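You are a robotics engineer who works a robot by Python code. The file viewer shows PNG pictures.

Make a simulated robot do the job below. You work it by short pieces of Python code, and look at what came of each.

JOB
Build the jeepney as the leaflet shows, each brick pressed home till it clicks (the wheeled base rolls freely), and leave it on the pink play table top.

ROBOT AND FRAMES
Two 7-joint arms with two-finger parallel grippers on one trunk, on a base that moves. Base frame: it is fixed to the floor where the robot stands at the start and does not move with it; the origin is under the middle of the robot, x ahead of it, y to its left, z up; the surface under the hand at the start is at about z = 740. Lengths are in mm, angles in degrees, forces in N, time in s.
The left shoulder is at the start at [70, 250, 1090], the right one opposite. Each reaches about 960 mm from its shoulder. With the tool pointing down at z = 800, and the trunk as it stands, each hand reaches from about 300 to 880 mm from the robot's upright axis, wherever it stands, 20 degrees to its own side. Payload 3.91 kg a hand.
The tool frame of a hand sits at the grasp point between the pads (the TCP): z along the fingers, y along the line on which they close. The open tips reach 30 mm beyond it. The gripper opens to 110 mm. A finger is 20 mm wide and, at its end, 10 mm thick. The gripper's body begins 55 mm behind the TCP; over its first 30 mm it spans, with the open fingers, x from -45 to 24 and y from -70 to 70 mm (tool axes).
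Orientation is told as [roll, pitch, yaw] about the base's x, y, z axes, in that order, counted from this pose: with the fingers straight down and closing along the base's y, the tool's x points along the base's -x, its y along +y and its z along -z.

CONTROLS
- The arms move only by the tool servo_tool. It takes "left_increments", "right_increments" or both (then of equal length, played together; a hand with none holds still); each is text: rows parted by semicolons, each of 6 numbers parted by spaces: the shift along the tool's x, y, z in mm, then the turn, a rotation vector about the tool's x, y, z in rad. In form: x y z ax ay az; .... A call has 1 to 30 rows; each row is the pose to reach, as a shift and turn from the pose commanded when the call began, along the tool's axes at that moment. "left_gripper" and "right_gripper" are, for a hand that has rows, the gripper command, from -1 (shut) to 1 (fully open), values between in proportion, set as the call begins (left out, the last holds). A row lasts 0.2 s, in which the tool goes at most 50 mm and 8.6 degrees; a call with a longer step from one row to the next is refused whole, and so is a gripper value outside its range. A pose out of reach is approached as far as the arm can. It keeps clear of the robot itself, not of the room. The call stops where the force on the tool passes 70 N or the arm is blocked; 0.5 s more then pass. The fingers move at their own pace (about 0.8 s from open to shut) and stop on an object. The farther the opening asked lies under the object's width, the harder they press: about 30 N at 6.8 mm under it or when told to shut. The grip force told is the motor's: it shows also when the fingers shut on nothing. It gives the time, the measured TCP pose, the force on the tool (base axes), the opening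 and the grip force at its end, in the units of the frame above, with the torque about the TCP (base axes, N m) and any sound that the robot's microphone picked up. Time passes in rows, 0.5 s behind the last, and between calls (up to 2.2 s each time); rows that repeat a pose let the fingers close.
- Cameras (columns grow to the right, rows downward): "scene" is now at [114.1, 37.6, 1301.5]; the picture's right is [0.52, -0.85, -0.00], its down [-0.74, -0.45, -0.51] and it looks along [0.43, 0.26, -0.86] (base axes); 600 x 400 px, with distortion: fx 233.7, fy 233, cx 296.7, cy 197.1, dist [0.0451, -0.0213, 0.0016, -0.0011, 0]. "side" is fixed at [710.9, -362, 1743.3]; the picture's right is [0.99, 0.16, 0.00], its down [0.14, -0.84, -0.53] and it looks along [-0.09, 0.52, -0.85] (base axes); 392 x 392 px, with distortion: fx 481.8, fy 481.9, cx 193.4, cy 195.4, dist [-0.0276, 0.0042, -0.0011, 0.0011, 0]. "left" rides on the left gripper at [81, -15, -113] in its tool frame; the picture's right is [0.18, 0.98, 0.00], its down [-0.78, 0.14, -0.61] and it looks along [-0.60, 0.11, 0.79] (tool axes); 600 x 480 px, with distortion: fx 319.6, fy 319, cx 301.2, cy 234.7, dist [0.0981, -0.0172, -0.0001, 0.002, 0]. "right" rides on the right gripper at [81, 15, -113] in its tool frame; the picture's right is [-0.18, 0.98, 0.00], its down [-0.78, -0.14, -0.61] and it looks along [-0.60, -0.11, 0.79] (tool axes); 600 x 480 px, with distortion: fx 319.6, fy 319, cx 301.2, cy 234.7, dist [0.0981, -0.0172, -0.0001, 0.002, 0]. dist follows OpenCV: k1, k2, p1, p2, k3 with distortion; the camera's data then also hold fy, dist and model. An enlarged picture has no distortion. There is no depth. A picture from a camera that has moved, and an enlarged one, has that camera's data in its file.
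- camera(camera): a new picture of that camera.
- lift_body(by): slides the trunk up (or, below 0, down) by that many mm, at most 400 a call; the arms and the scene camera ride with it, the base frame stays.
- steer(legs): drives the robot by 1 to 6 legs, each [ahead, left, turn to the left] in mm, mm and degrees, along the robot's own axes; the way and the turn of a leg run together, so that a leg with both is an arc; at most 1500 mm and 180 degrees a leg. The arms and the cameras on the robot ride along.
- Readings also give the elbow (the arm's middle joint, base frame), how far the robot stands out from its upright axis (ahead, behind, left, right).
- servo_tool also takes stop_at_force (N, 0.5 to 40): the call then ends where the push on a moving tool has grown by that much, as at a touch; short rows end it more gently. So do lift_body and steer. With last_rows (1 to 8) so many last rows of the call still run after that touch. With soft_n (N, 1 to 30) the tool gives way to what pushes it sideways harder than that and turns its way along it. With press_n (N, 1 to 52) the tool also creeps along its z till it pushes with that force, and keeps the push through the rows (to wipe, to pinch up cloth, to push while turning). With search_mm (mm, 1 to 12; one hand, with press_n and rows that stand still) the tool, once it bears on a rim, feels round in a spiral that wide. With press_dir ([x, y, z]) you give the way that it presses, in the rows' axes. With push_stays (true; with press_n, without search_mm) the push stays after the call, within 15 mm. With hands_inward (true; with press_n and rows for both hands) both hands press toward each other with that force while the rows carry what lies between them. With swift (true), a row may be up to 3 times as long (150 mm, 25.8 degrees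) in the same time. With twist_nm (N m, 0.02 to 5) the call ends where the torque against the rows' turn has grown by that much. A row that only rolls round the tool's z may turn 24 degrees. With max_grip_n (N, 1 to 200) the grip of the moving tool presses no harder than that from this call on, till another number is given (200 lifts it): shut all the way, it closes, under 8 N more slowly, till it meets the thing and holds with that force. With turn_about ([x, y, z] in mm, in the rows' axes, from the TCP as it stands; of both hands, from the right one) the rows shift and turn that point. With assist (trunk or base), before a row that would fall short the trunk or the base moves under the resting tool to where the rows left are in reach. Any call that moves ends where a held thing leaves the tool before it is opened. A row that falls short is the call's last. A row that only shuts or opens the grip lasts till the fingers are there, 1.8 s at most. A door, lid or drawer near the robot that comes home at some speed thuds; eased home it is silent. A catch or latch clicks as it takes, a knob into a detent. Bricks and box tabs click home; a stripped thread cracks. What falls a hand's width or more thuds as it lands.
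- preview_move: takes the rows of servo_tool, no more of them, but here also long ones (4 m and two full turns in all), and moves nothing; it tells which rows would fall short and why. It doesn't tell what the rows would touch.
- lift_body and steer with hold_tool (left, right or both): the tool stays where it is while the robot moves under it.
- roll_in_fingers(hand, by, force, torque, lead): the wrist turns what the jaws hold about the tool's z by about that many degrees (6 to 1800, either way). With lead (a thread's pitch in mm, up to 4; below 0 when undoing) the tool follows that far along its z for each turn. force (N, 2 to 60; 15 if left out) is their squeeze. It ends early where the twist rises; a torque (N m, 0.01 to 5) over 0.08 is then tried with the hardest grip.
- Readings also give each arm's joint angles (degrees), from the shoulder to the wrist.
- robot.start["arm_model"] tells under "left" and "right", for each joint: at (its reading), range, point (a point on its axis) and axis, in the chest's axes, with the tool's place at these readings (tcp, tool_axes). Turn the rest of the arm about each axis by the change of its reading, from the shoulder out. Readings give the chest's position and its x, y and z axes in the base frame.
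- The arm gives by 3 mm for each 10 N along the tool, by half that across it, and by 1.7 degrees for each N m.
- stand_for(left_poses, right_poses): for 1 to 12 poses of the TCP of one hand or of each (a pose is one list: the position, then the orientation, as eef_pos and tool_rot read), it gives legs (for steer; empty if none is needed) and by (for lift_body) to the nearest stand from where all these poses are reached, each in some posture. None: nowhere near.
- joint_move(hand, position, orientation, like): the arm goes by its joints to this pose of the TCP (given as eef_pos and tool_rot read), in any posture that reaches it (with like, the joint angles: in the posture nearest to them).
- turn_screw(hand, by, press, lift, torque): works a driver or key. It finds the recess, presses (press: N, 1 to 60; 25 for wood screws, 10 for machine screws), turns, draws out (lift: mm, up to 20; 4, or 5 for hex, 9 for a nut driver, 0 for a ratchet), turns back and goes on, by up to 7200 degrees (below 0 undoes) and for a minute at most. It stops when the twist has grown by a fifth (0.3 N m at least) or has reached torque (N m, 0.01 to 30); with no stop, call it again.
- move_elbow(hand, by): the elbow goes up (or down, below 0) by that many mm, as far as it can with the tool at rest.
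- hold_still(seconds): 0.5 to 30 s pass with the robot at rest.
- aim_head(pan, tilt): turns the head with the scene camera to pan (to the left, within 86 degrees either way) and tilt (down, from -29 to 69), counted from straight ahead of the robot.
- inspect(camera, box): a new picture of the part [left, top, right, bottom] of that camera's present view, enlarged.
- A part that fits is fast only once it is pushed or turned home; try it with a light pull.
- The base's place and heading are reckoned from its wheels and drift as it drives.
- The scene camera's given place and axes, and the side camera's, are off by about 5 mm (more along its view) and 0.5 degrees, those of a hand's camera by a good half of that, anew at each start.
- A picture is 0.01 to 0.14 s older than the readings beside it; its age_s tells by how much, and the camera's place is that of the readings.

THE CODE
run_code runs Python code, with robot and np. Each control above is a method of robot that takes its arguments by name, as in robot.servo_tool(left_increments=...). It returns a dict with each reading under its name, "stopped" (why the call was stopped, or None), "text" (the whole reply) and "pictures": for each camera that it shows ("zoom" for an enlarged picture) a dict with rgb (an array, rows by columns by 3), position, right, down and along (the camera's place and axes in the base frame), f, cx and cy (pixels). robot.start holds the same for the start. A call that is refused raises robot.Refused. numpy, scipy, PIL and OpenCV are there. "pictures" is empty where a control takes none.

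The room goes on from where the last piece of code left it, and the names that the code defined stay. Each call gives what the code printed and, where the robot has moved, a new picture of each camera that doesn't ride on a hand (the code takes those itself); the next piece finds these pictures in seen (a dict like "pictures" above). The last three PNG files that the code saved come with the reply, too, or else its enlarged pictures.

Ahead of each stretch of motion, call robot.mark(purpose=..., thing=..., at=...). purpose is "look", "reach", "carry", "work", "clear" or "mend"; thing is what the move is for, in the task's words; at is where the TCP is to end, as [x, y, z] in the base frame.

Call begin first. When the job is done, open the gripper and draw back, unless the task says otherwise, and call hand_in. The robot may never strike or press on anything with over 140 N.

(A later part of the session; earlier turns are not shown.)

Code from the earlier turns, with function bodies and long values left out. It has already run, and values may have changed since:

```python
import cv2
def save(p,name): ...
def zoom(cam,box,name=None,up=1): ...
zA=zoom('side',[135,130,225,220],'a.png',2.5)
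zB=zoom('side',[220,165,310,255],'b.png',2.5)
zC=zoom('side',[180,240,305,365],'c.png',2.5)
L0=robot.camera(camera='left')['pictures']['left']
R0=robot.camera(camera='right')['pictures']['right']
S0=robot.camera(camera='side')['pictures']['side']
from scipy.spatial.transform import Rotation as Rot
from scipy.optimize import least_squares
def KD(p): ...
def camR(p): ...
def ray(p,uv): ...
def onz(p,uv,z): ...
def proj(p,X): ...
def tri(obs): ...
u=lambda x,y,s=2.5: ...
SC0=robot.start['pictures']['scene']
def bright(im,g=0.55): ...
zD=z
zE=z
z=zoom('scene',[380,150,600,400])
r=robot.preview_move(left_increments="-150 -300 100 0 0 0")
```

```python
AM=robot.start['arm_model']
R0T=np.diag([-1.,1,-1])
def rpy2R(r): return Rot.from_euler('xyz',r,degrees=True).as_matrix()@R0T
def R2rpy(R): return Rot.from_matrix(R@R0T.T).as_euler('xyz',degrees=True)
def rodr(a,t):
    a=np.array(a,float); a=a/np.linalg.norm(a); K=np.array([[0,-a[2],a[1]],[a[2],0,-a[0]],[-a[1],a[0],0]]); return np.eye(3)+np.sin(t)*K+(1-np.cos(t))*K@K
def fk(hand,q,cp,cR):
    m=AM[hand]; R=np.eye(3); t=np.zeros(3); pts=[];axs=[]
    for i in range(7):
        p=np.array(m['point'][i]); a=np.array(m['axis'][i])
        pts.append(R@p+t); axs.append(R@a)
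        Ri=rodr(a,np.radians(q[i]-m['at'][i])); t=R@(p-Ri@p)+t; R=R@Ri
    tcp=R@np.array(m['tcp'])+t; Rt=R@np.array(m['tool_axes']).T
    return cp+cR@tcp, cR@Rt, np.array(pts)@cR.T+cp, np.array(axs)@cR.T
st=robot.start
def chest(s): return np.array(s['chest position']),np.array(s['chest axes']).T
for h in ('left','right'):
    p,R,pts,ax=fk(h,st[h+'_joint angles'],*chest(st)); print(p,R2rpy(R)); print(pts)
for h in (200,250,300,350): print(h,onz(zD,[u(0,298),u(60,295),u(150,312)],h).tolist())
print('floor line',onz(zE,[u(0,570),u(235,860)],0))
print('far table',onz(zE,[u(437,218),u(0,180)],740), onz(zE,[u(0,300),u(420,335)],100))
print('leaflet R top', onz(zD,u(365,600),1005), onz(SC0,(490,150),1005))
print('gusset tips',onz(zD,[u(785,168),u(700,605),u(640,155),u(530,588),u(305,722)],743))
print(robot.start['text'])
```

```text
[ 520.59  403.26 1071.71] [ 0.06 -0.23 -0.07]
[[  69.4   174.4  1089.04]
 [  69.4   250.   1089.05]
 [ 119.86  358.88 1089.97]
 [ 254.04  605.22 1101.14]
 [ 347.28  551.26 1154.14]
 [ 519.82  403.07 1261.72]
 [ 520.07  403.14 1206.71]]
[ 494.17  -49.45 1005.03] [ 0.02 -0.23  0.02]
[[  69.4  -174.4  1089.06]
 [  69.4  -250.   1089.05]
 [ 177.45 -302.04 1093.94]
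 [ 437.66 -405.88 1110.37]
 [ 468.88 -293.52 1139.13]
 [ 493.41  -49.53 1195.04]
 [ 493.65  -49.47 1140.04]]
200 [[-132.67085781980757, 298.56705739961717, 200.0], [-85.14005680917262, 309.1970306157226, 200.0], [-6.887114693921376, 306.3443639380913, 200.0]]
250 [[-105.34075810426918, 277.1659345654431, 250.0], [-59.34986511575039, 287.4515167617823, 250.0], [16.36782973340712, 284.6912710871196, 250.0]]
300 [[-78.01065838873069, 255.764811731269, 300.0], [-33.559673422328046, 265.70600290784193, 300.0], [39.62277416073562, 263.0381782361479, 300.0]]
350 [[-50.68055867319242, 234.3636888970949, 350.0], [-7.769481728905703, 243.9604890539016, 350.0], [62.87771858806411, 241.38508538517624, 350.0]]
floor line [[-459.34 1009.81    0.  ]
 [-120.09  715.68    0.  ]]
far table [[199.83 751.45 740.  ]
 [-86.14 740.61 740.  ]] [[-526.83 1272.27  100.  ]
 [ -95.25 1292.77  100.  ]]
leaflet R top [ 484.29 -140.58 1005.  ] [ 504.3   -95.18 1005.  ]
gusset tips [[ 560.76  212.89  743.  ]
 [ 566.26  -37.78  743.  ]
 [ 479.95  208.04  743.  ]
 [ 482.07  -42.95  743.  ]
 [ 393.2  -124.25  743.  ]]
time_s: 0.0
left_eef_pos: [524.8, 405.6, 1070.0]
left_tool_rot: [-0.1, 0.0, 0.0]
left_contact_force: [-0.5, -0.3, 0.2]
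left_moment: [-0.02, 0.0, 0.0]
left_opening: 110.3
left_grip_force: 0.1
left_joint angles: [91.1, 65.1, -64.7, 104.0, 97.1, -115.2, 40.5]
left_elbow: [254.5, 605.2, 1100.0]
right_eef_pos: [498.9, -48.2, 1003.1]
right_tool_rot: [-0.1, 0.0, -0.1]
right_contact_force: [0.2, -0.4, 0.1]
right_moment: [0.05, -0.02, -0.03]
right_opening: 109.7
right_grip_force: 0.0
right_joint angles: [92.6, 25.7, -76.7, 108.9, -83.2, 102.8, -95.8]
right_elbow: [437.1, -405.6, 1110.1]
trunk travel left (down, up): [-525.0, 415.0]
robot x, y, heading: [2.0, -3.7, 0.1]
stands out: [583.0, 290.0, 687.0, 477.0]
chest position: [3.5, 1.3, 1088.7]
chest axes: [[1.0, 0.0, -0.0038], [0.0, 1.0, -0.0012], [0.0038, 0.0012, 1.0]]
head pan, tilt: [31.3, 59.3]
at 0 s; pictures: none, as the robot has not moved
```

```python
def toolpose(s,h): return np.array(s[h+'_eef_pos'],float),rpy2R(s[h+'_tool_rot'])
p0,Rt0=toolpose(st,'left')
o=Rt0.T@(L0['position']-p0); print('cam in tool',o)
for q in [(15,330),(585,385),(70,250),(530,308),(0,345),(599,405)]:
    d=Rt0.T@ray(L0,q)[0]
    print(q,[ (o+d*(x-o[0])/d[0]).round(0).tolist() for x in (15,24,30)])
for q in [(165,146),(187,148),(418,190),(432,190),(188,190),(403,220)]:
    d=Rt0.T@ray(L0,q)[0]; print(q,(o+d*(30-o[2])/d[2]).round(1))
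# scene camera sees right hand
p1,Rt1=toolpose(st,'right')
for q in [(465,67),(553,92),(548,108),(457,80)]:
    d=Rt1.T@ray(SC0,q)[0]; oo=Rt1.T@(SC0['position']-p1); print('sc',q,[(oo+d*(x-oo[0])/d[0]).round(0).tolist() for x in (-25,0,25)])
print('band',onz(zD,[u(0,180),u(75,295)],0))

LEAF=np.array([[385,293,742],[397,-127,742],[543,-123,1005],[531,297,1005.]])
def grid(a,b,c,n,m): return np.array([a+(b-a)*i+(c-a)*j for i in np.linspace(0,1,n) for j in np.linspace(0,1,m)])
OBS=grid(LEAF[0],LEAF[1],LEAF[3],43,31)
for y,xo in ((210,0),(-40,6)):
    a=np.array([388+xo,y,742.]);b=np.array([561+xo,y,742.]);c=np.array([485+xo,y,915.])
    OBS=np.vstack([OBS,[a+(b-a)*i+(c-a)*j for i in np.linspace(0,1,15) for j in np.linspace(0,1,15) if i+j<=1.001]])
def segd(P,a,b):
    t=np.clip((P-a)@(b-a)/((b-a)@(b-a)),0,1); return np.linalg.norm(P-(a+t[:,None]*(b-a)),axis=1).min()
def ik(hand,q0,p,R,cp,cR,it=60):
    q=np.array(q0,float); rg=np.array(AM[hand]['range'])
    for k in range(it):
        pp,RR,pts,ax=fk(hand,q,cp,cR)
        e=np.r_[p-pp,300*Rot.from_matrix(R@RR.T).as_rotvec()]
        if np.linalg.norm(e)<0.05: break
        if np.linalg.norm(e)>40: e*=40/np.linalg.norm(e)
        J=np.vstack([np.cross(ax,pp-pts).T,300*ax.T])
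        q=np.clip(q+np.degrees(J.T@np.linalg.solve(J@J.T+4*np.eye(6),e)),rg[:,0],rg[:,1])
    pp,RR,pts,ax=fk(hand,q,cp,cR)
    return q,pts,np.linalg.norm(p-pp)
T={'base':(805,5,790),'w22':(650,38,777),'r1':(615,299,777),'r2':(810,150,772),'redA':(771,301,777),'redB':(789,172,777),'ww':(593,362,785),'y1':(700,-96,785),'y2':(505,366,785),'blue':(655,215,772),'green':(684,-26,777),'asm':(700,500,810),'asmhi':(700,500,930)}
for (rx,ry,hd,lift) in [(80,220,-30,200),(80,220,-30,250),(60,200,-40,230),(40,180,-45,230),(20,160,-50,230)]:
    cR=rodr([0,0,1],np.radians(hd)); cp=np.array([rx,ry,1089.+lift]); print((rx,ry,hd,lift),'shoulder',cp+cR@[66,249,0])
    for k,t in T.items():
        q,pts,e=ik('left',st['left_joint angles'],np.array(t,float),rpy2R([0,0,0]),cp,cR,150)
        print('  ',k,q.round(0),'elbow',pts[3].round(0),'err',round(e),'clear up/fore',round(segd(OBS,pts[1],pts[3])),round(segd(OBS,pts[3],pts[5])))
```

```text
cam in tool [  79.6   -15.09 -111.17]
(15, 330) [[15.0, -60.0, -70.0], [24.0, -54.0, -76.0], [30.0, -50.0, -80.0]]
(585, 385) [[15.0, 65.0, -69.0], [24.0, 53.0, -75.0], [30.0, 46.0, -79.0]]
(70, 250) [[15.0, -63.0, -47.0], [24.0, -56.0, -56.0], [30.0, -52.0, -62.0]]
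(530, 308) [[15.0, 65.0, -46.0], [24.0, 54.0, -55.0], [30.0, 47.0, -61.0]]
(0, 345) [[15.0, -60.0, -74.0], [24.0, -54.0, -79.0], [30.0, -50.0, -82.0]]
(599, 405) [[15.0, 64.0, -73.0], [24.0, 53.0, -79.0], [30.0, 46.0, -82.0]]
(165, 146) [ 10.3 -65.3  30. ]
(187, 148) [ 11.3 -55.7  30. ]
(418, 190) [ 9.6 56.7 30. ]
(432, 190) [10.7 63.3 30. ]
(188, 190) [-11.  -56.2  30. ]
(403, 220) [-9.1 56.3 30. ]
sc (465, 67) [[-25.0, 53.0, -100.0], [0.0, 55.0, -112.0], [25.0, 57.0, -124.0]]
sc (553, 92) [[-25.0, -56.0, -101.0], [0.0, -48.0, -113.0], [25.0, -39.0, -125.0]]
sc (548, 108) [[-25.0, -67.0, -80.0], [0.0, -58.0, -93.0], [25.0, -49.0, -106.0]]
sc (457, 80) [[-25.0, 53.0, -80.0], [0.0, 55.0, -93.0], [25.0, 57.0, -107.0]]
band [[-290.45  504.39    0.  ]
 [-174.58  398.44    0.  ]]
(80, 220, -30, 200) shoulder [ 261.66  402.64 1289.  ]
   base [ 62.  12. -80.  38.  70. -71.  57.] elbow [ 599.  285. 1109.] err 0 clear up/fore 123 124
   w22 [ 55.  26. -85.  78.  61. -73.  85.] elbow [ 603.  387. 1082.] err 0 clear up/fore 138 95
   r1 [ 47.  61. -89. 107.  57. -63.  84.] elbow [ 565.  620. 1146.] err 0 clear up/fore 320 88
   r2 [ 57.  33. -81.  60.  70. -68.  58.] elbow [ 615.  431. 1105.] err 0 clear up/fore 183 161
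   redA [ 52.  54. -83.  81.  71. -63.  60.] elbow [ 590.  575. 1139.] err 0 clear up/fore 291 204
   redB [ 56.  38. -82.  68.  69. -68.  62.] elbow [ 613.  466. 1109.] err 0 clear up/fore 208 167
   ww [ 45.  70. -91. 113.  55. -58.  84.] elbow [ 542.  666. 1180.] err 0 clear up/fore 355 95
   y1 [ 61.   3. -83.  41.  67. -72.  70.] elbow [ 566.  227. 1098.] err 0 clear up/fore 99 90
   y2 [ 41.  71. -96. 124.  43. -59.  97.] elbow [ 531.  676. 1176.] err 0 clear up/fore 359 70
   blue [ 50.  49. -86.  96.  60. -67.  82.] elbow [ 591.  547. 1114.] err 0 clear up/fore 264 106
   green [ 58.  16. -84.  61.  64. -73.  78.] elbow [ 594.  313. 1085.] err 0 clear up/fore 103 97
   asm [ 50.  81. -91.  98.  76. -51.  52.] elbow [ 511.  712. 1238.] err 0 clear up/fore 387 264
   asmhi [ 59.  91. -87. 109.  81. -64.  50.] elbow [ 473.  743. 1284.] err 0 clear up/fore 402 288
(80, 220, -30, 250) shoulder [ 261.66  402.64 1339.  ]
   base [ 60.   5. -80.  22.  71. -65.  48.] elbow [ 570.  242. 1142.] err 0 clear up/fore 142 133
   w22 [ 52.  23. -86.  71.  59. -69.  82.] elbow [ 588.  374. 1110.] err 0 clear up/fore 142 92
   r1 [ 43.  57. -89. 100.  54. -58.  83.] elbow [ 563.  604. 1171.] err 0 clear up/fore 333 87
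   r2 [ 54.  29. -81.  51.  70. -64.  54.] elbow [ 604.  407. 1132.] err 0 clear up/fore 183 157
   redA [ 49.  50. -84.  74.  71. -59.  58.] elbow [ 588.  555. 1165.] err 0 clear up/fore 300 201
   redB [ 53.  34. -82.  60.  69. -64.  59.] elbow [ 604.  445. 1136.] err 0 clear up/fore 210 164
   ww [ 42.  66. -92. 106.  53. -54.  84.] elbow [ 545.  650. 1203.] err 0 clear up/fore 372 95
   y1 [ 58.  -3. -83.  27.  67. -66.  64.] elbow [ 535.  196. 1132.] err 0 clear up/fore 127 90
   y2 [ 37.  67. -96. 116.  40. -55.  98.] elbow [ 532.  661. 1198.] err 0 clear up/fore 376 70
   blue [ 47.  46. -87.  89.  58. -63.  80.] elbow [ 584.  532. 1141.] err 0 clear up/fore 272 104
   green [ 55.  12. -85.  53.  63. -68.  74.] elbow [ 575.  296. 1114.] err 0 clear up/fore 118 98
   asm [ 46.  76. -93.  92.  75. -46.  52.] elbow [ 524.  695. 1262.] err 0 clear up/fore 411 264
   asmhi [ 55.  87. -89. 105.  78. -58.  51.] elbow [ 489.  731. 1318.] err 0 clear up/fore 434 288
(60, 200, -40, 230) shoulder [ 270.61  348.32 1319.  ]
   base [ 57.  29. -79.  48.  72. -67.  60.] elbow [ 618.  287. 1130.] err 0 clear up/fore 151 152
   w22 [ 51.  40. -85.  83.  62. -67.  87.] elbow [ 616.  374. 1120.] err 0 clear up/fore 161 104
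   r1 [ 42.  72. -93. 106.  56. -50.  87.] elbow [ 584.  573. 1214.] err 0 clear up/fore 321 87
   r2 [ 52.  47. -81.  63.  75. -61.  58.] elbow [ 624.  414. 1144.] err 0 clear up/fore 200 175
   redA [ 47.  66. -87.  80.  77. -52.  58.] elbow [ 602.  536. 1198.] err 0 clear up/fore 295 205
   redB [ 51.  51. -82.  71.  74. -60.  62.] elbow [ 622.  445. 1155.] err 0 clear up/fore 223 179
   ww [ 42.  80. -99. 110.  54. -44.  88.] elbow [ 567.  609. 1250.] err 0 clear up/fore 352 95
   y1 [ 57.  20. -82.  53.  67. -69.  75.] elbow [ 594.  230. 1115.] err 0 clear up/fore 126 113
   y2 [  38.   80. -104.  121.   36.  -46.  106.] elbow [ 562.  613. 1246.] err 0 clear up/fore 352 70
   blue [ 45.  61. -88.  97.  61. -57.  84.] elbow [ 604.  515. 1174.] err 0 clear up/fore 271 111
   green [ 54.  31. -83.  68.  65. -68.  81.] elbow [ 611.  307. 1113.] err 0 clear up/fore 134 117
   asm [  49.   89. -104.   94.   84.  -36.   47.] elbow [ 539.  645. 1301.] err 0 clear up/fore 383 264
   asmhi [ 60. 102. -99. 106.  85. -52.  44.] elbow [ 480.  688. 1351.] err 0 clear up/fore 406 288
(40, 180, -45, 230) shoulder [ 262.74  309.4  1319.  ]
   base [ 55.  38. -79.  52.  75. -65.  60.] elbow [ 619.  283. 1140.] err 0 clear up/fore 160 159
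   w22 [ 49.  49. -84.  86.  64. -63.  87.] elbow [ 616.  364. 1140.] err 0 clear up/fore 172 105
   r1 [ 43.  79. -98. 105.  59. -42.  86.] elbow [ 582.  539. 1247.] err 0 clear up/fore 319 85
   r2 [ 50.  55. -82.  64.  79. -58.  56.] elbow [ 620.  397. 1163.] err 0 clear up/fore 203 178
   redA [ 46.  73. -90.  79.  84. -46.  54.] elbow [ 599.  505. 1224.] err 0 clear up/fore 291 202
   redB [ 49.  59. -83.  71.  78. -56.  60.] elbow [ 618.  425. 1176.] err 0 clear up/fore 225 180
   ww [  44.   86. -105.  109.   55.  -36.   87.] elbow [ 565.  569. 1281.] err 0 clear up/fore 347 95
   y1 [ 56.  30. -81.  59.  68. -68.  76.] elbow [ 601.  230. 1122.] err 0 clear up/fore 136 119
   y2 [  41.   86. -111.  119.   34.  -38.  109.] elbow [ 563.  571. 1278.] err 0 clear up/fore 347 70
   blue [ 44.  69. -91.  97.  64. -50.  83.] elbow [ 601.  489. 1205.] err 0 clear up/fore 272 112
   green [ 52.  40. -82.  73.  67. -66.  81.] elbow [ 613.  301. 1127.] err 0 clear up/fore 147 121
   asm [  53.   94. -113.   90.   95.  -30.   38.] elbow [ 538.  599. 1318.] err 0 clear up/fore 374 263
   asmhi [  64.  108. -106.  102.   90.  -49.   37.] elbow [ 465.  652. 1362.] err 0 clear up/fore 404 288
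(20, 160, -50, 230) shoulder [ 253.17  269.5  1319.  ]
   base [ 53.  47. -79.  56.  79. -63.  58.] elbow [ 617.  273. 1154.] err 0 clear up/fore 171 166
   w22 [ 47.  58. -85.  89.  66. -59.  87.] elbow [ 614.  349. 1166.] err 0 clear up/fore 187 105
   r1 [  44.   85. -104.  104.   62.  -34.   85.] elbow [ 579.  498. 1278.] err 0 clear up/fore 318 84
   r2 [ 48.  62. -84.  64.  86. -53.  53.] elbow [ 615.  373. 1184.] err 0 clear up/fore 209 182
   redA [ 46.  78. -96.  77.  93. -40.  48.] elbow [ 595.  465. 1249.] err 0 clear up/fore 288 198
   redB [ 47.  66. -86.  71.  85. -51.  56.] elbow [ 613.  399. 1201.] err 0 clear up/fore 230 184
   ww [  47.   91. -113.  107.   58.  -28.   85.] elbow [ 561.  524. 1307.] err 0 clear up/fore 344 95
   y1 [ 54.  40. -81.  65.  71. -66.  77.] elbow [ 605.  225. 1134.] err 0 clear up/fore 148 125
   y2 [  47.   91. -122.  117.   31.  -30.  112.] elbow [ 560.  526. 1305.] err 0 clear up/fore 344 70
   blue [ 44.  76. -95.  97.  68. -43.  81.] elbow [ 597.  457. 1237.] err 0 clear up/fore 277 112
   green [ 50.  49. -83.  76.  69. -62.  81.] elbow [ 613.  291. 1146.] err 0 clear up/fore 163 123
   asm [  60.   97. -126.   85.  109.  -27.   24.] elbow [ 535.  554. 1327.] err 0 clear up/fore 365 259
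   asmhi [  70.  114. -113.   97.   95.  -49.   29.] elbow [ 446.  618. 1363.] err 0 clear up/fore 402 288
at 0 s; pictures: none, as the robot has not moved
```

```python
S={'s':st}
def upd(r,show=True):
    S['s']=r
    if show: print('t',r['time_s'],'pos',r['left_eef_pos'],'rot',r['left_tool_rot'],'F',r['left_contact_force'],'M',r['left_moment'],'open',r['left_opening'],'grip',r['left_grip_force'],'\n   q',r['left_joint angles'],'elbow',r['left_elbow'],'stopped',r['stopped'],{k:v for k,v in r.items() if k not in st})
    return r
robot.mark(purpose='reach',thing='wheeled base',at=[668,10,1300])
r=upd(robot.lift_body(by=230))
th=np.radians(-50); al=rodr([0,0,1],-th/2)@np.array([0,152,0.])/(np.sin(th/2)/(th/2))
r=upd(robot.steer(legs=[[float(al[0]),float(al[1]),-50]])); print(r['text'])
```

```text
t 3.5 pos [525.9, 404.8, 1299.3] rot [-0.2, 0.1, 0.0] F [0.5, -0.5, -0.3] M [0.02, 0.01, -0.03] open 110.3 grip 0.1 
   q [91.5, 65.1, -64.9, 103.9, 97.4, -115.3, 40.6] elbow [252.4, 605.8, 1330.6] stopped None {}
t 6.2 pos [649.5, 5.1, 1301.4] rot [-0.1, 0.1, -50.3] F [0.0, 0.0, 1.0] M [0.03, 0.01, 0.0] open 110.3 grip 0.1 
   q [91.6, 65.1, -64.9, 103.9, 97.4, -115.4, 40.6] elbow [629.5, 343.3, 1332.9] stopped None {}
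time_s: 6.2
left_eef_pos: [649.5, 5.1, 1301.4]
left_tool_rot: [-0.1, 0.1, -50.3]
left_contact_force: [0.0, 0.0, 1.0]
left_moment: [0.03, 0.01, 0.0]
left_opening: 110.3
left_grip_force: 0.1
left_joint angles: [91.6, 65.1, -64.9, 103.9, 97.4, -115.4, 40.6]
left_elbow: [629.5, 343.3, 1332.9]
right_eef_pos: [283.4, -265.4, 1232.9]
right_tool_rot: [-0.1, 0.2, -50.3]
right_contact_force: [0.4, -0.1, -0.3]
right_moment: [-0.01, 0.01, -0.01]
right_opening: 109.7
right_grip_force: 0.1
right_joint angles: [92.8, 25.7, -76.7, 108.8, -82.9, 102.9, -95.8]
right_elbow: [-31.7, -449.4, 1342.2]
trunk travel left (down, up): [-753.0, 187.0]
robot x, y, heading: [2.5, 147.9, -50.3]
stands out: [584.0, 290.0, 687.0, 476.0]
chest position: [6.2, 147.4, 1317.2]
chest axes: [[0.6396, -0.7687, -0.0039], [0.7687, 0.6396, -0.0015], [0.0036, -0.002, 1.0]]
head pan, tilt: [31.3, 59.3]
at 6 s; pictures: scene, side
```

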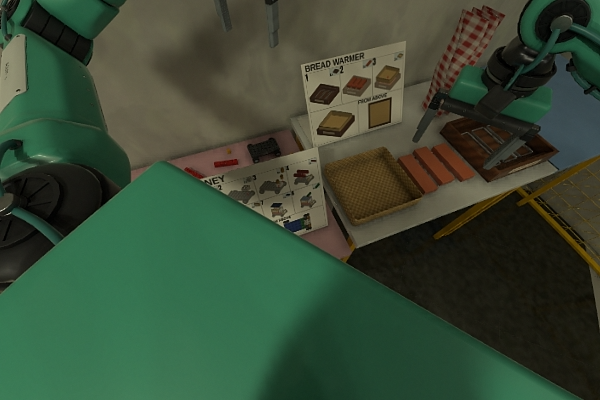

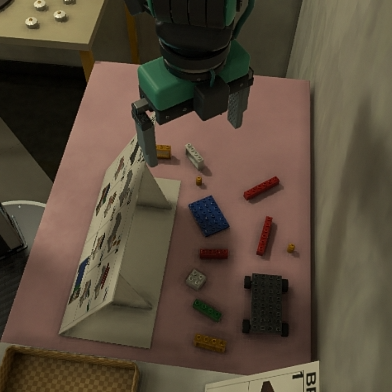

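```python
PIC=[]
def shot(name=None,up=1.6):
    r=robot.camera(camera='left'); p=r['pictures']['left']; p['tool']=toolpose(S['s'],'left'); PIC.append(p)
    if name: save(bright(cv2.resize(p['rgb'],None,fx=up,fy=up,interpolation=cv2.INTER_CUBIC),0.7),name)
    return p
L1=shot('a.png'); print({k:v for k,v in L1.items() if k!='rgb'})
z=zoom('side',[190,300,392,392]); save(bright(cv2.resize(z['rgb'],None,fx=2.5,fy=2.5,interpolation=cv2.INTER_CUBIC)),'b.png')
SC1=seen['scene']
BOXES=[((-45,24),(-70,70),(-85,-55)),((-30,30),(-60,60),(-125,-80)),((-62,-25),(-28,28),(-155,-85)),((60,115),(-42,10),(-150,-95)),((-42,42),(-42,42),(-160,-120))]
def handclear(p,R,op=50):
    Q=(OBS-p)@R; out=1e9; xm=-1e9
    for b in BOXES+[((-10,10),(-op/2-14,op/2+14),(-55,30))]:
        b=np.array(b,float); d=np.maximum(np.maximum(b[:,0]-Q,Q-b[:,1]),0); out=min(out,np.linalg.norm(d,axis=1).min())
        C=np.array([[x,y,z] for x in b[0] for y in b[1] for z in b[2]])@R.T+p
        xm=max(xm,(C[:,0]-(903-0.037*C[:,1])).max())
    return out,-xm
def plan(wps,v=40,w=7.5,rad=40,start=None,ease=3):
    p0,R0=start or toolpose(S['s'],'left')
    P=[p0]+[np.array(a,float) for a,_ in wps]; Rs=[R0]
    for _,b in wps: Rs.append(Rs[-1] if b is None else (rpy2R(b) if np.shape(b)==(3,) else b))
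    dp=[];dr=[]
    for i in range(len(wps)):
        rv=Rot.from_matrix(Rs[i+1]@Rs[i].T).as_rotvec(); d=P[i+1]-P[i]
        n=max(1,int(np.ceil(20*max(np.linalg.norm(d)/v,np.degrees(np.linalg.norm(rv))/w))))
        dp+= [d/n]*n; dr+=[rv/n]*n
    k=int(20*ease*0.6)+1 if len(dp)>30 else max(3,len(dp)//2+3)
    ker=np.hanning(k+2)[1:-1]; ker/=ker.sum()
    dp=np.array([np.convolve(np.array(dp)[:,j],ker) for j in range(3)]).T; dr=np.array([np.convolve(np.array(dr)[:,j],ker) for j in range(3)]).T
    pp=p0+np.cumsum(dp,0); RR=[];R=R0
    for d in dr: R=Rot.from_rotvec(d).as_matrix()@R; RR.append(R)
    n=int(np.ceil(len(pp)/20)); idx=np.round(np.linspace(0,len(pp),n+1)[1:]).astype(int)-1
    out=[(pp[i],RR[i]) for i in idx]; out[-1]=(P[-1],Rs[-1]); return out
def rows(path,start=None):
    p0,R0=start or toolpose(S['s'],'left')
    return '; '.join(' '.join(['%.2f'%x for x in R0.T@(p-p0)]+['%.5f'%x for x in Rot.from_matrix(R0.T@R).as_rotvec()]) for p,R in path)
def check(path,op=50,verbose=False):
    q=S['s']['left_joint angles']; cp,cR=chest(S['s']); res=[]
    for p,R in path:
        q,pts,e=ik('left',q,p,R,cp,cR); res.append([segd(OBS,pts[1],pts[3])-60,segd(OBS,pts[3],pts[5])-55,*handclear(p,R,op),e])
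        if verbose: print(p.round(0),q.round(0),pts[3].round(0),np.round(res[-1]))
    res=np.array(res); print('rows',len(path),'clear upper/fore/hand/wall',res[:,:4].min(0).round(0),'ikerr',res[:,4].max().round(1),'q end',q.round(0),'elbow',pts[3].round(0)); return res
def go(wps,grip=None,v=40,w=7.5,ease=3,hold=0,op=50,minclear=8,**kw):
    path=plan(wps,v,w,ease=ease); path+= [path[-1]]*hold; res=check(path,op)
    assert res[:,:4].min()>minclear,'clearance'
    a=dict(left_increments=rows(path),**kw)
    if grip is not None: a['left_gripper']=float(np.clip(grip/55-1,-1,1))
    return upd(robot.servo_tool(**a))
path=plan([((790,5,930),[0,0,-86])]); check(path,verbose=True); print(robot.preview_move(left_increments=rows(path))['text'])
```

```text
{'position': array([ 587.4,   58.5, 1411.8]), 'right': array([ 0.64,  0.77, -0.  ]), 'down': array([ 0.61, -0.51,  0.61]), 'along': array([ 0.47, -0.4 , -0.79]), 'f': 319.6, 'cx': 301.2, 'cy': 234.7, 'fy': 319.0, 'dist': array([ 0.1 , -0.02, -0.  ,  0.  ,  0.  ]), 'model': 'radial', 'age_s': 0.039, 'tool': (array([ 649.5,    5.1, 1301.4]), array([[-0.64,  0.77, -0.  ],
       [ 0.77,  0.64,  0.  ],
       [ 0.  , -0.  , -1.  ]]))}
[ 652.    5. 1294.] [  91.   65.  -65.  103.   97. -115.   39.] [ 631.  340. 1328.] [261. 286. 270. 167.   0.]
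[ 664.    5. 1262.] [  88.   66.  -67.  103.   94. -111.   33.] [ 629.  349. 1318.] [254. 277. 243. 155.   0.]
[ 678.    5. 1225.] [  84.   67.  -68.  102.   91. -107.   27.] [ 627.  356. 1308.] [247. 268. 215. 141.   0.]
[ 692.    5. 1189.] [  81.   68.  -69.  101.   89. -103.   22.] [ 626.  360. 1298.] [240. 260. 192. 128.   0.]
[ 706.    5. 1152.] [ 78.  68. -71.  99.  87. -98.  16.] [ 625.  363. 1289.] [234. 251. 173. 115.   0.]
[ 720.    5. 1115.] [ 75.  68. -73.  97.  85. -94.  10.] [ 624.  362. 1280.] [226. 242. 162. 102.   0.]
[ 734.    5. 1079.] [ 72.  67. -74.  94.  83. -90.   4.] [ 624.  359. 1270.] [218. 231. 160.  89.   0.]
[ 748.    5. 1042.] [ 70.  66. -75.  90.  82. -86.  -2.] [ 624.  353. 1260.] [209. 219. 163.  77.   0.]
[ 761.    5. 1007.] [ 67.  64. -77.  86.  81. -82.  -8.] [ 624.  345. 1249.] [199. 207. 159.  65.   0.]
[775.   5. 969.] [ 65.  62. -78.  81.  80. -79. -14.] [ 624.  334. 1236.] [187. 193. 165.  53.   0.]
[787.   5. 937.] [ 63.  60. -78.  76.  80. -75. -19.] [ 623.  323. 1224.] [175. 180. 177.  44.   0.]
[790.   5. 930.] [ 63.  60. -79.  75.  80. -75. -21.] [ 623.  320. 1221.] [173. 177. 180.  41.   0.]
rows 12 clear upper/fore/hand/wall [173. 177. 159.  41.] ikerr 0.0 q end [ 63.  60. -79.  75.  80. -75. -21.] elbow [ 623.  320. 1221.]
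every row is in reach
at 6 s; pictures: scene, side, a.png, b.png
```

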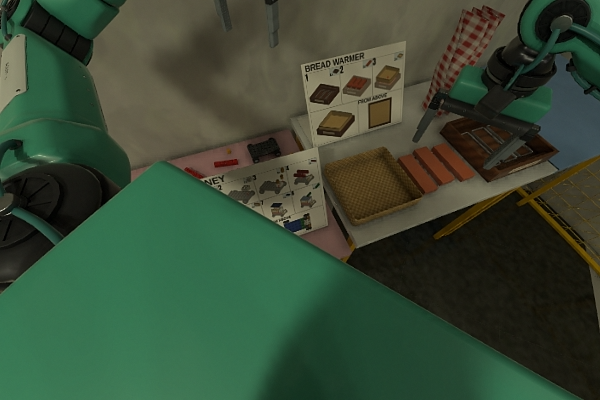

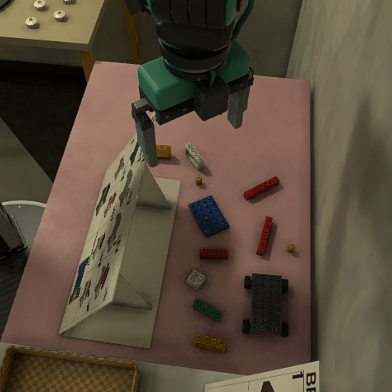

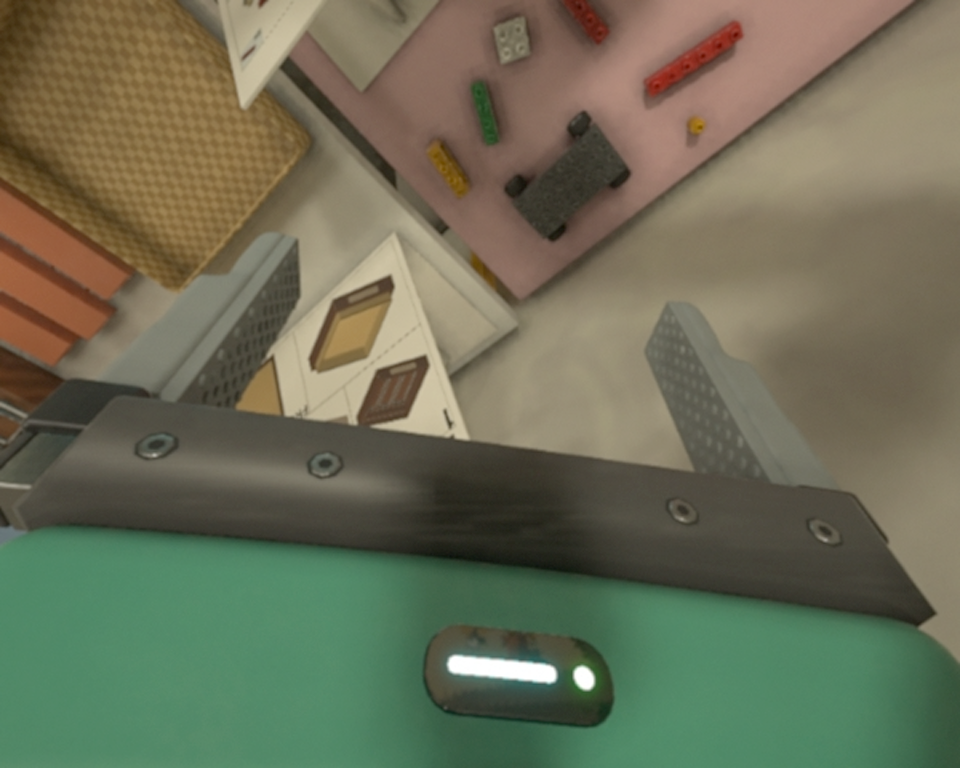

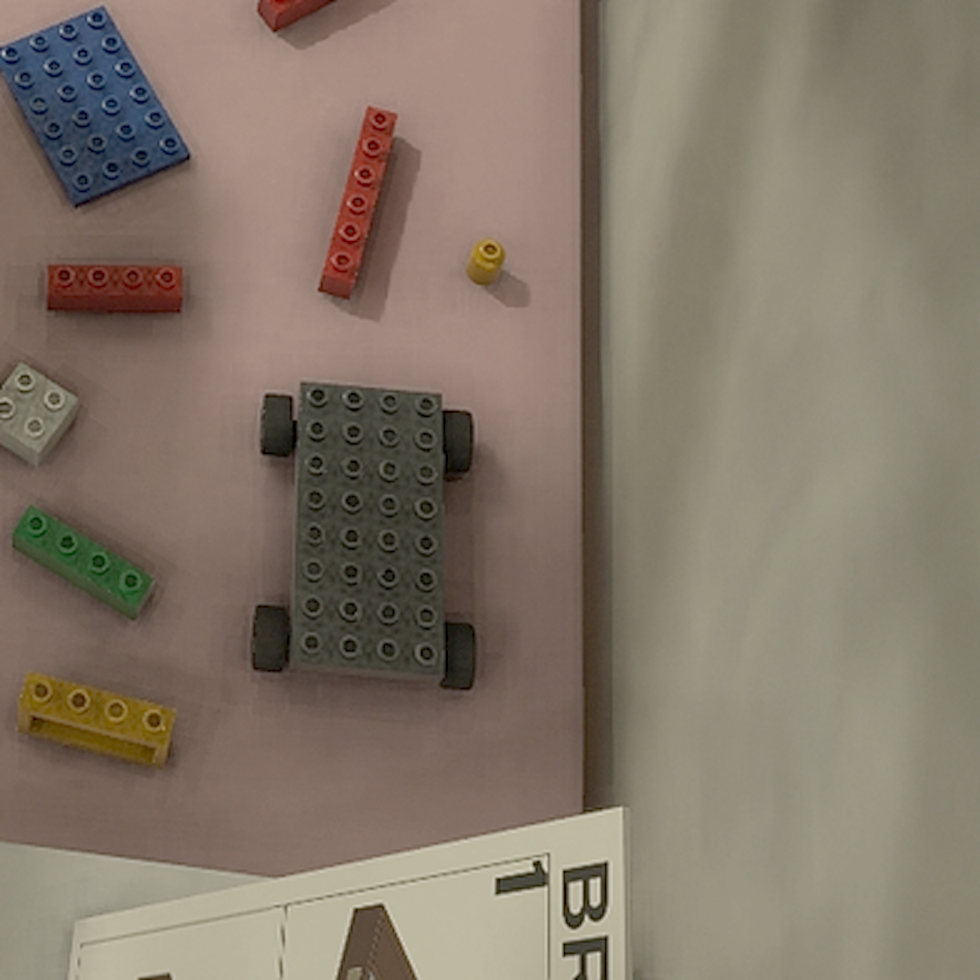

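```python
c1=tri([(z,u(622,806)),(SC1,(302,64))]); print('bread top corner',c1)
c0=tri([(L1,u(394,233,1.6)),(SC1,(312,147))]); print('bread low corner',c0)
print('jeep R top',tri([(L1,u(243,109,1.6)),(SC1,(317,147))]))
print('table corner',onz(L1,u(522,300,1.6),740),onz(L1,u(915,2,1.6),740),'round2',onz(L1,u(697,125,1.6),755))
OBS=np.vstack([OBS,grid(c0[0],c1[0],c0[0]+[0,-200,0],30,20)])
robot.mark(purpose='reach',thing='wheeled base',at=[803,5,782])
r=go([((798,10,900),[0,0,-86])],grip=92,v=42)
L2=shot('a.png')
```

```text
bread top corner (array([ 850.24, -184.5 , 1073.  ]), [4.9, 4.9])
bread low corner (array([ 707.79, -185.12,  811.46]), [2.0, 2.0])
jeep R top (array([ 541.08, -125.39, 1003.44]), [2.8, 2.8])
table corner [ 915.42 -140.49  740.  ] [900.39 360.25 740.  ] round2 [856.39 152.43 755.  ]
rows 12 clear upper/fore/hand/wall [162. 147. 132.  33.] ikerr 0.0 q end [ 61.  58. -79.  71.  80. -72. -23.] elbow [ 621.  313. 1210.]
t 9.7 pos [798.0, 8.7, 900.1] rot [0.4, 0.1, -86.0] F [-0.2, -0.6, 1.4] M [0.04, -0.01, 0.01] open 92.0 grip 0.0 
   q [61.5, 58.9, -80.2, 72.1, 80.0, -71.4, -22.2] elbow [624.1, 316.0, 1214.0] stopped None {"left joints allow a turn about the tool's z of": [150.0, -190.0]}
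at 10 s; pictures: scene, side, a.png
```

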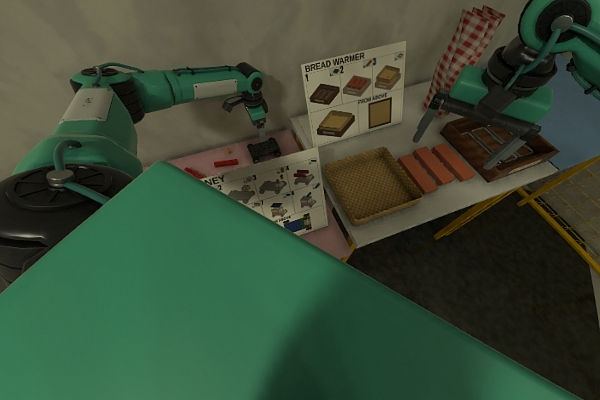

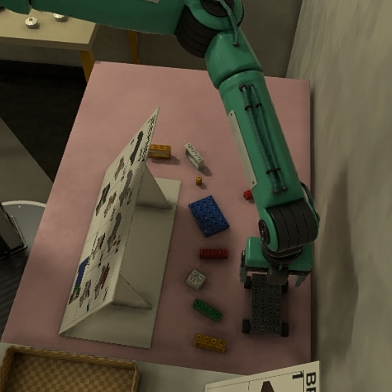

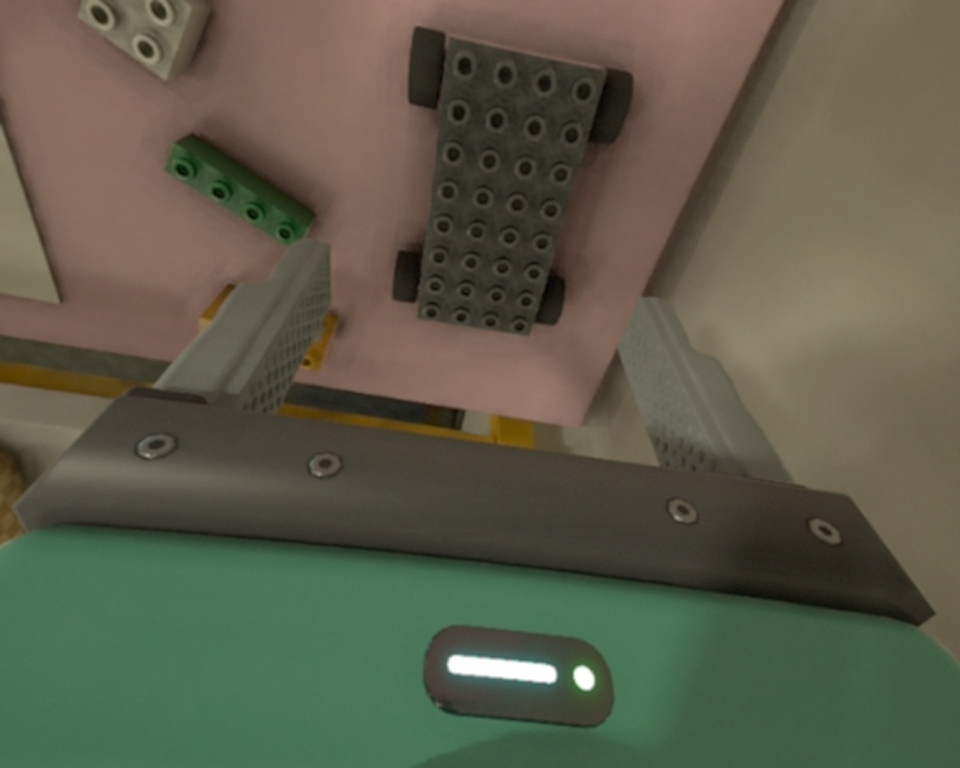

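```python
def hz(box,name=None,up=1.6,g=0.6):
    z=zoom('left',box); z['tool']=toolpose(S['s'],'left')
    if name: save(bright(cv2.resize(z['rgb'],None,fx=up,fy=up,interpolation=cv2.INTER_CUBIC),g),name)
    return z
Z2=hz([200,10,450,215],'a.png'); print({k:v for k,v in Z2.items() if k!='rgb'},Z2['rgb'].shape)
Z2b=hz([250,10,400,130],'b.png')
Z2c=hz([30,0,230,160],'c.png')
```

```text
{'position': array([ 779.4,   88.2, 1012.5]), 'right': array([0.97, 0.25, 0.01]), 'down': array([ 0.19, -0.77,  0.61]), 'along': array([ 0.16, -0.59, -0.79]), 'f': 777.8, 'cx': 245.1, 'cy': 525.7, 'age_s': 0.03, 'tool': (array([798. ,   8.7, 900.1]), array([[-0.07,  1.  ,  0.01],
       [ 1.  ,  0.07,  0.  ],
       [ 0.  ,  0.01, -1.  ]]))} (479, 600, 3)
at 10 s; pictures: a.png, b.png, c.png
```

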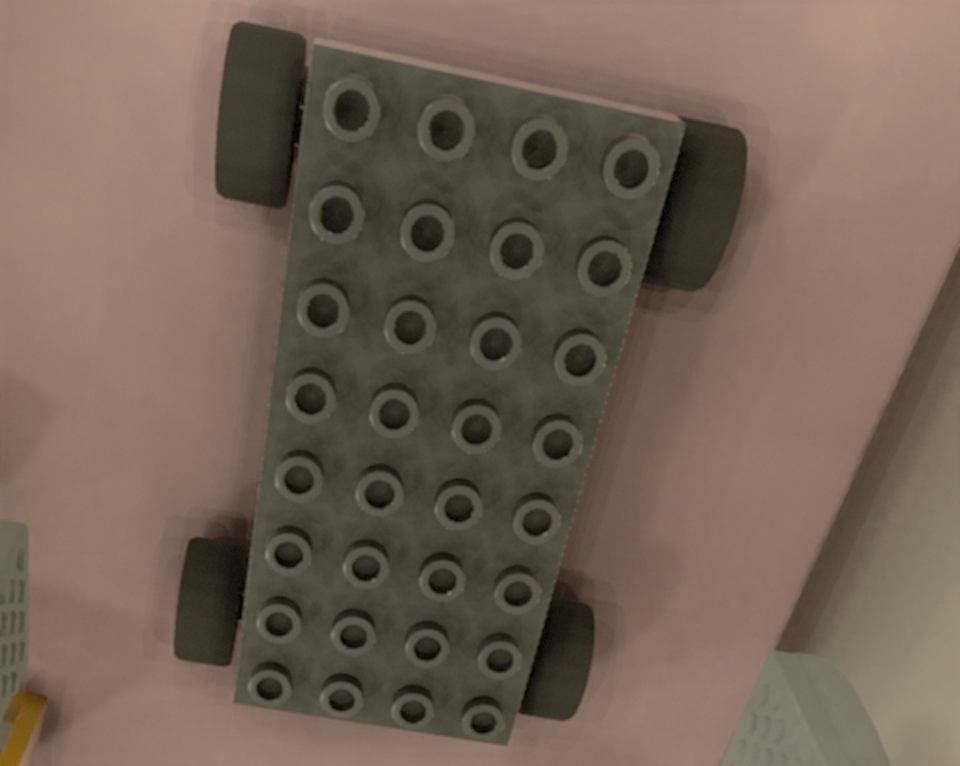

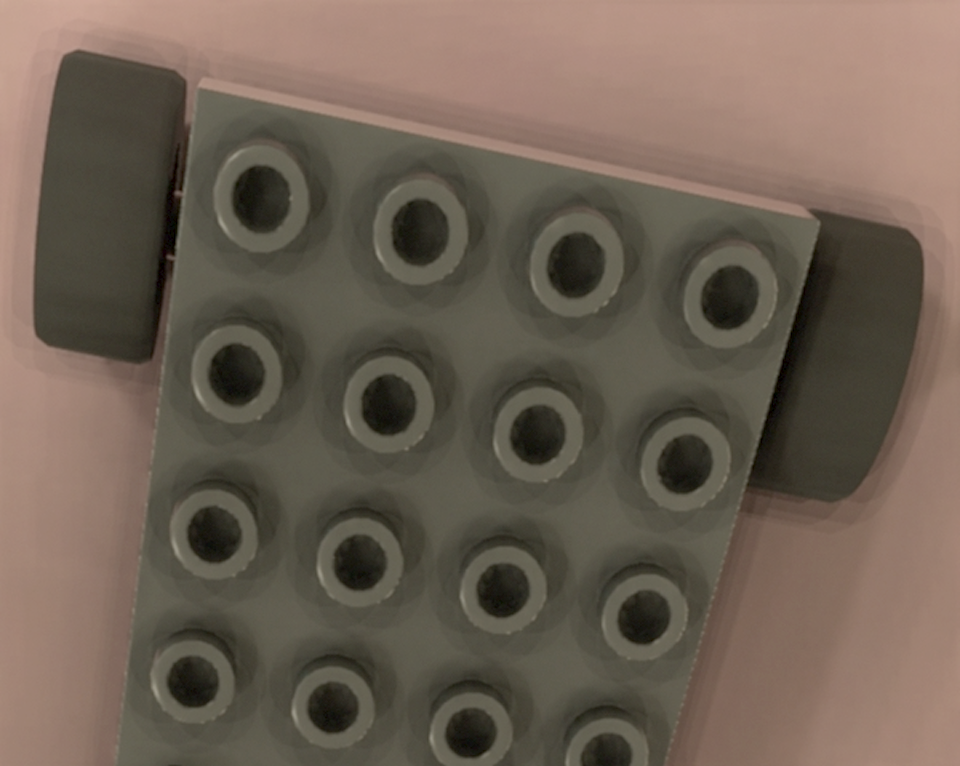

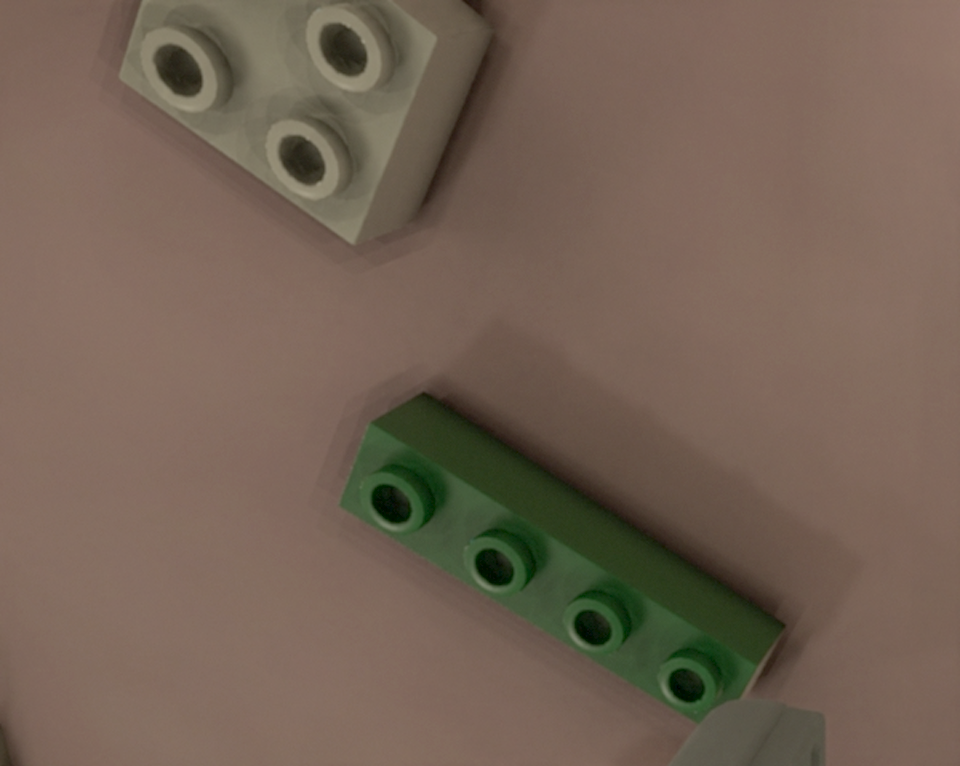

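```python
from scipy.ndimage import map_coordinates, gaussian_filter
def gray(p):
    if 'g' not in p: p['g']=gaussian_filter(np.log(p['rgb'].astype(np.float32).sum(2)+30),0.6)
    return p['g']
ANG=np.linspace(0,2*np.pi,32,endpoint=False); CIRC=np.c_[np.cos(ANG),np.sin(ANG)]
RI=2.85
def ring(p,X,R=np.eye(3),rng=4.,ri=None):
    ri=ri or RI; g=gray(p); X=np.array(X,float); c=proj(p,X)
    A=np.array([proj(p,X+R[:,0])-proj(p,X-R[:,0]),proj(p,X+R[:,1])-proj(p,X-R[:,1])]).T/2
    s=np.linalg.norm(A,axis=0).max()
    if not(4*s<c[0]<g.shape[1]-4*s and 4*s<c[1]<g.shape[0]-4*s): return None,0
    def sc(off):
        o=[]
        for r in (ri+0.45,ri-0.45):
            uv=c+(off[:,None,:]+r*CIRC[None])@A.T
            o.append(map_coordinates(g,[uv[...,1],uv[...,0]],order=1,mode='nearest'))
        d=o[0]-o[1]; return np.tanh(d/0.35).mean(1)
    best=np.zeros(2)
    for rg,stp in ((rng,0.3),(0.3,0.04)):
        a=np.arange(-rg,rg+1e-6,stp); off=best+np.array(np.meshgrid(a,a)).reshape(2,-1).T; v=sc(off); best=off[v.argmax()]
    return c+A@best, v.max()
def studs(nx,ny): return np.array([[(i-(nx-1)/2)*16,(j-(ny-1)/2)*16,0] for i in range(nx) for j in range(ny)],float)
def Rz(d): return rodr([0,0,1],np.radians(d))
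def fitpose(ps,M,c,yaw,free='xyzw',R=None,rng=4.,thr=0.3,name=None,quiet=False,pitch=16.):
    # M: stud-top centres in the part's frame; returns centre, R, observations
    ps=ps if isinstance(ps,list) else [ps]; c=np.array(c,float); R=Rz(yaw) if R is None else R
    idx=['xyzuvw'.index(k) for k in free]
    for it,rg in enumerate((rng,1.2)):
        obs=[]
        for k,p in enumerate(ps):
            for i,m in enumerate(M):
                uv,s=ring(p,c+R@m,R,rg)
                if s>thr: obs.append((k,i,uv,s))
        def pose(x):
            f=np.zeros(6); f[idx]=x; return c+f[:3], R@Rot.from_rotvec(np.radians(f[3:])).as_matrix()
        def res(x):
            cc,RR=pose(x); return np.concatenate([(proj(ps[k],cc+RR@M[i])-uv)*np.linalg.norm(cc-ps[k]['position'])/ps[k]['f'] for k,i,uv,s in obs])
        o=least_squares(res,np.zeros(len(idx)),loss='soft_l1',f_scale=0.15); c,R=pose(o.x)
    e=np.linalg.norm(o.fun.reshape(-1,2),axis=1)
    if not quiet: print('fit c',c,'rpy',Rot.from_matrix(R).as_euler('xyz',degrees=True),'n',len(obs),'/',len(M)*len(ps),'med/max err %.2f %.2f'%(np.median(e),e.max()),'score %.2f'%np.mean([o_[3] for o_ in obs]))
    if name: draw(ps[0],[(M,c,R)],name)
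    return c,R,[(ps[k],M[i],uv) for (k,i,uv,s),ee in zip(obs,e) if ee<0.5]
def draw(p,items,name,up=1.6,boxes=()):
    im=bright(cv2.resize(p['rgb'],None,fx=up,fy=up,interpolation=cv2.INTER_CUBIC),0.6).copy()
    f=lambda X:np.round(((proj(p,X)+.5)*up-.5)*8).astype(np.int32)
    for M,c,R in items:
        for m in M: cv2.polylines(im,[f(c+(m+np.c_[RI*CIRC,np.zeros(32)])@R.T)],True,(0,255,255),1,cv2.LINE_AA,3)
    for (hx,hy,z0,z1),c,R in boxes:
        q=np.array([[hx,hy],[-hx,hy],[-hx,-hy],[hx,-hy]])
        for zz in (z0,z1): cv2.polylines(im,[f(c+np.c_[q,np.full(4,zz)]@R.T)],True,(255,255,0),1,cv2.LINE_AA,3)
        for a in q: cv2.polylines(im,[f(c+np.array([[*a,z0],[*a,z1]])@R.T)],False,(255,255,0),1,cv2.LINE_AA,3)
    save(im,name)
for p in [dict(L0,tool=toolpose(st,'left')),L1,L2]:
    tp,tR=p['tool']; print(tR.T@(p['position']-tp),(camR(p)@tR).round(4).tolist())
MB=studs(8,4)
P4=onz(Z2,[u(351,109,1.6),u(631,167,1.6),u(269,686,1.6),u(482,719,1.6)],775); print(P4)
for ri in (2.6,2.8,3.0,3.2): print(ri,ring(Z2b,P4[0],ri=ri)[1])
cB,RB,ob=fitpose(Z2,MB,P4.mean(0),94,'xyzuvw',name='a.png')
cB,RB,ob=fitpose(Z2,MB,cB,94,'xyzw')
cS,RS,ob=fitpose(zC,MB,[805,4.5,775],94,'xyzw')
```

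```text
[  79.6   -15.09 -111.17] [[0.1798, 0.9837, 0.0008], [-0.7756, 0.1423, -0.615], [-0.6051, 0.11, 0.7885]]
[  80.95  -13.86 -110.23] [[0.1792, 0.9838, -0.0001], [-0.7754, 0.1412, -0.6155], [-0.6055, 0.1104, 0.7882]]
[  80.8   -12.23 -112.35] [[0.1799, 0.9837, 0.0014], [-0.7765, 0.1429, -0.6137], [-0.6039, 0.1094, 0.7895]]
[[781.68  57.15 775.  ]
 [829.81  60.58 775.  ]
 [789.39 -54.79 775.  ]
 [837.36 -51.51 775.  ]]
2.6 0.9863362
2.8 0.99345803
3.0 0.9927445
3.2 0.9809625
fit c [809.53   2.96 776.41] rpy [-0.48  0.24 93.97] n 32 / 32 med/max err 0.04 0.12 score 0.97
fit c [809.5    3.04 776.71] rpy [ 0.    0.   93.96] n 32 / 32 med/max err 0.05 0.18 score 0.97
fit c [805.69   4.58 774.51] rpy [ 0.    0.   94.06] n 32 / 32 med/max err 0.06 0.14 score 0.95
at 10 s; pictures: a.png
```

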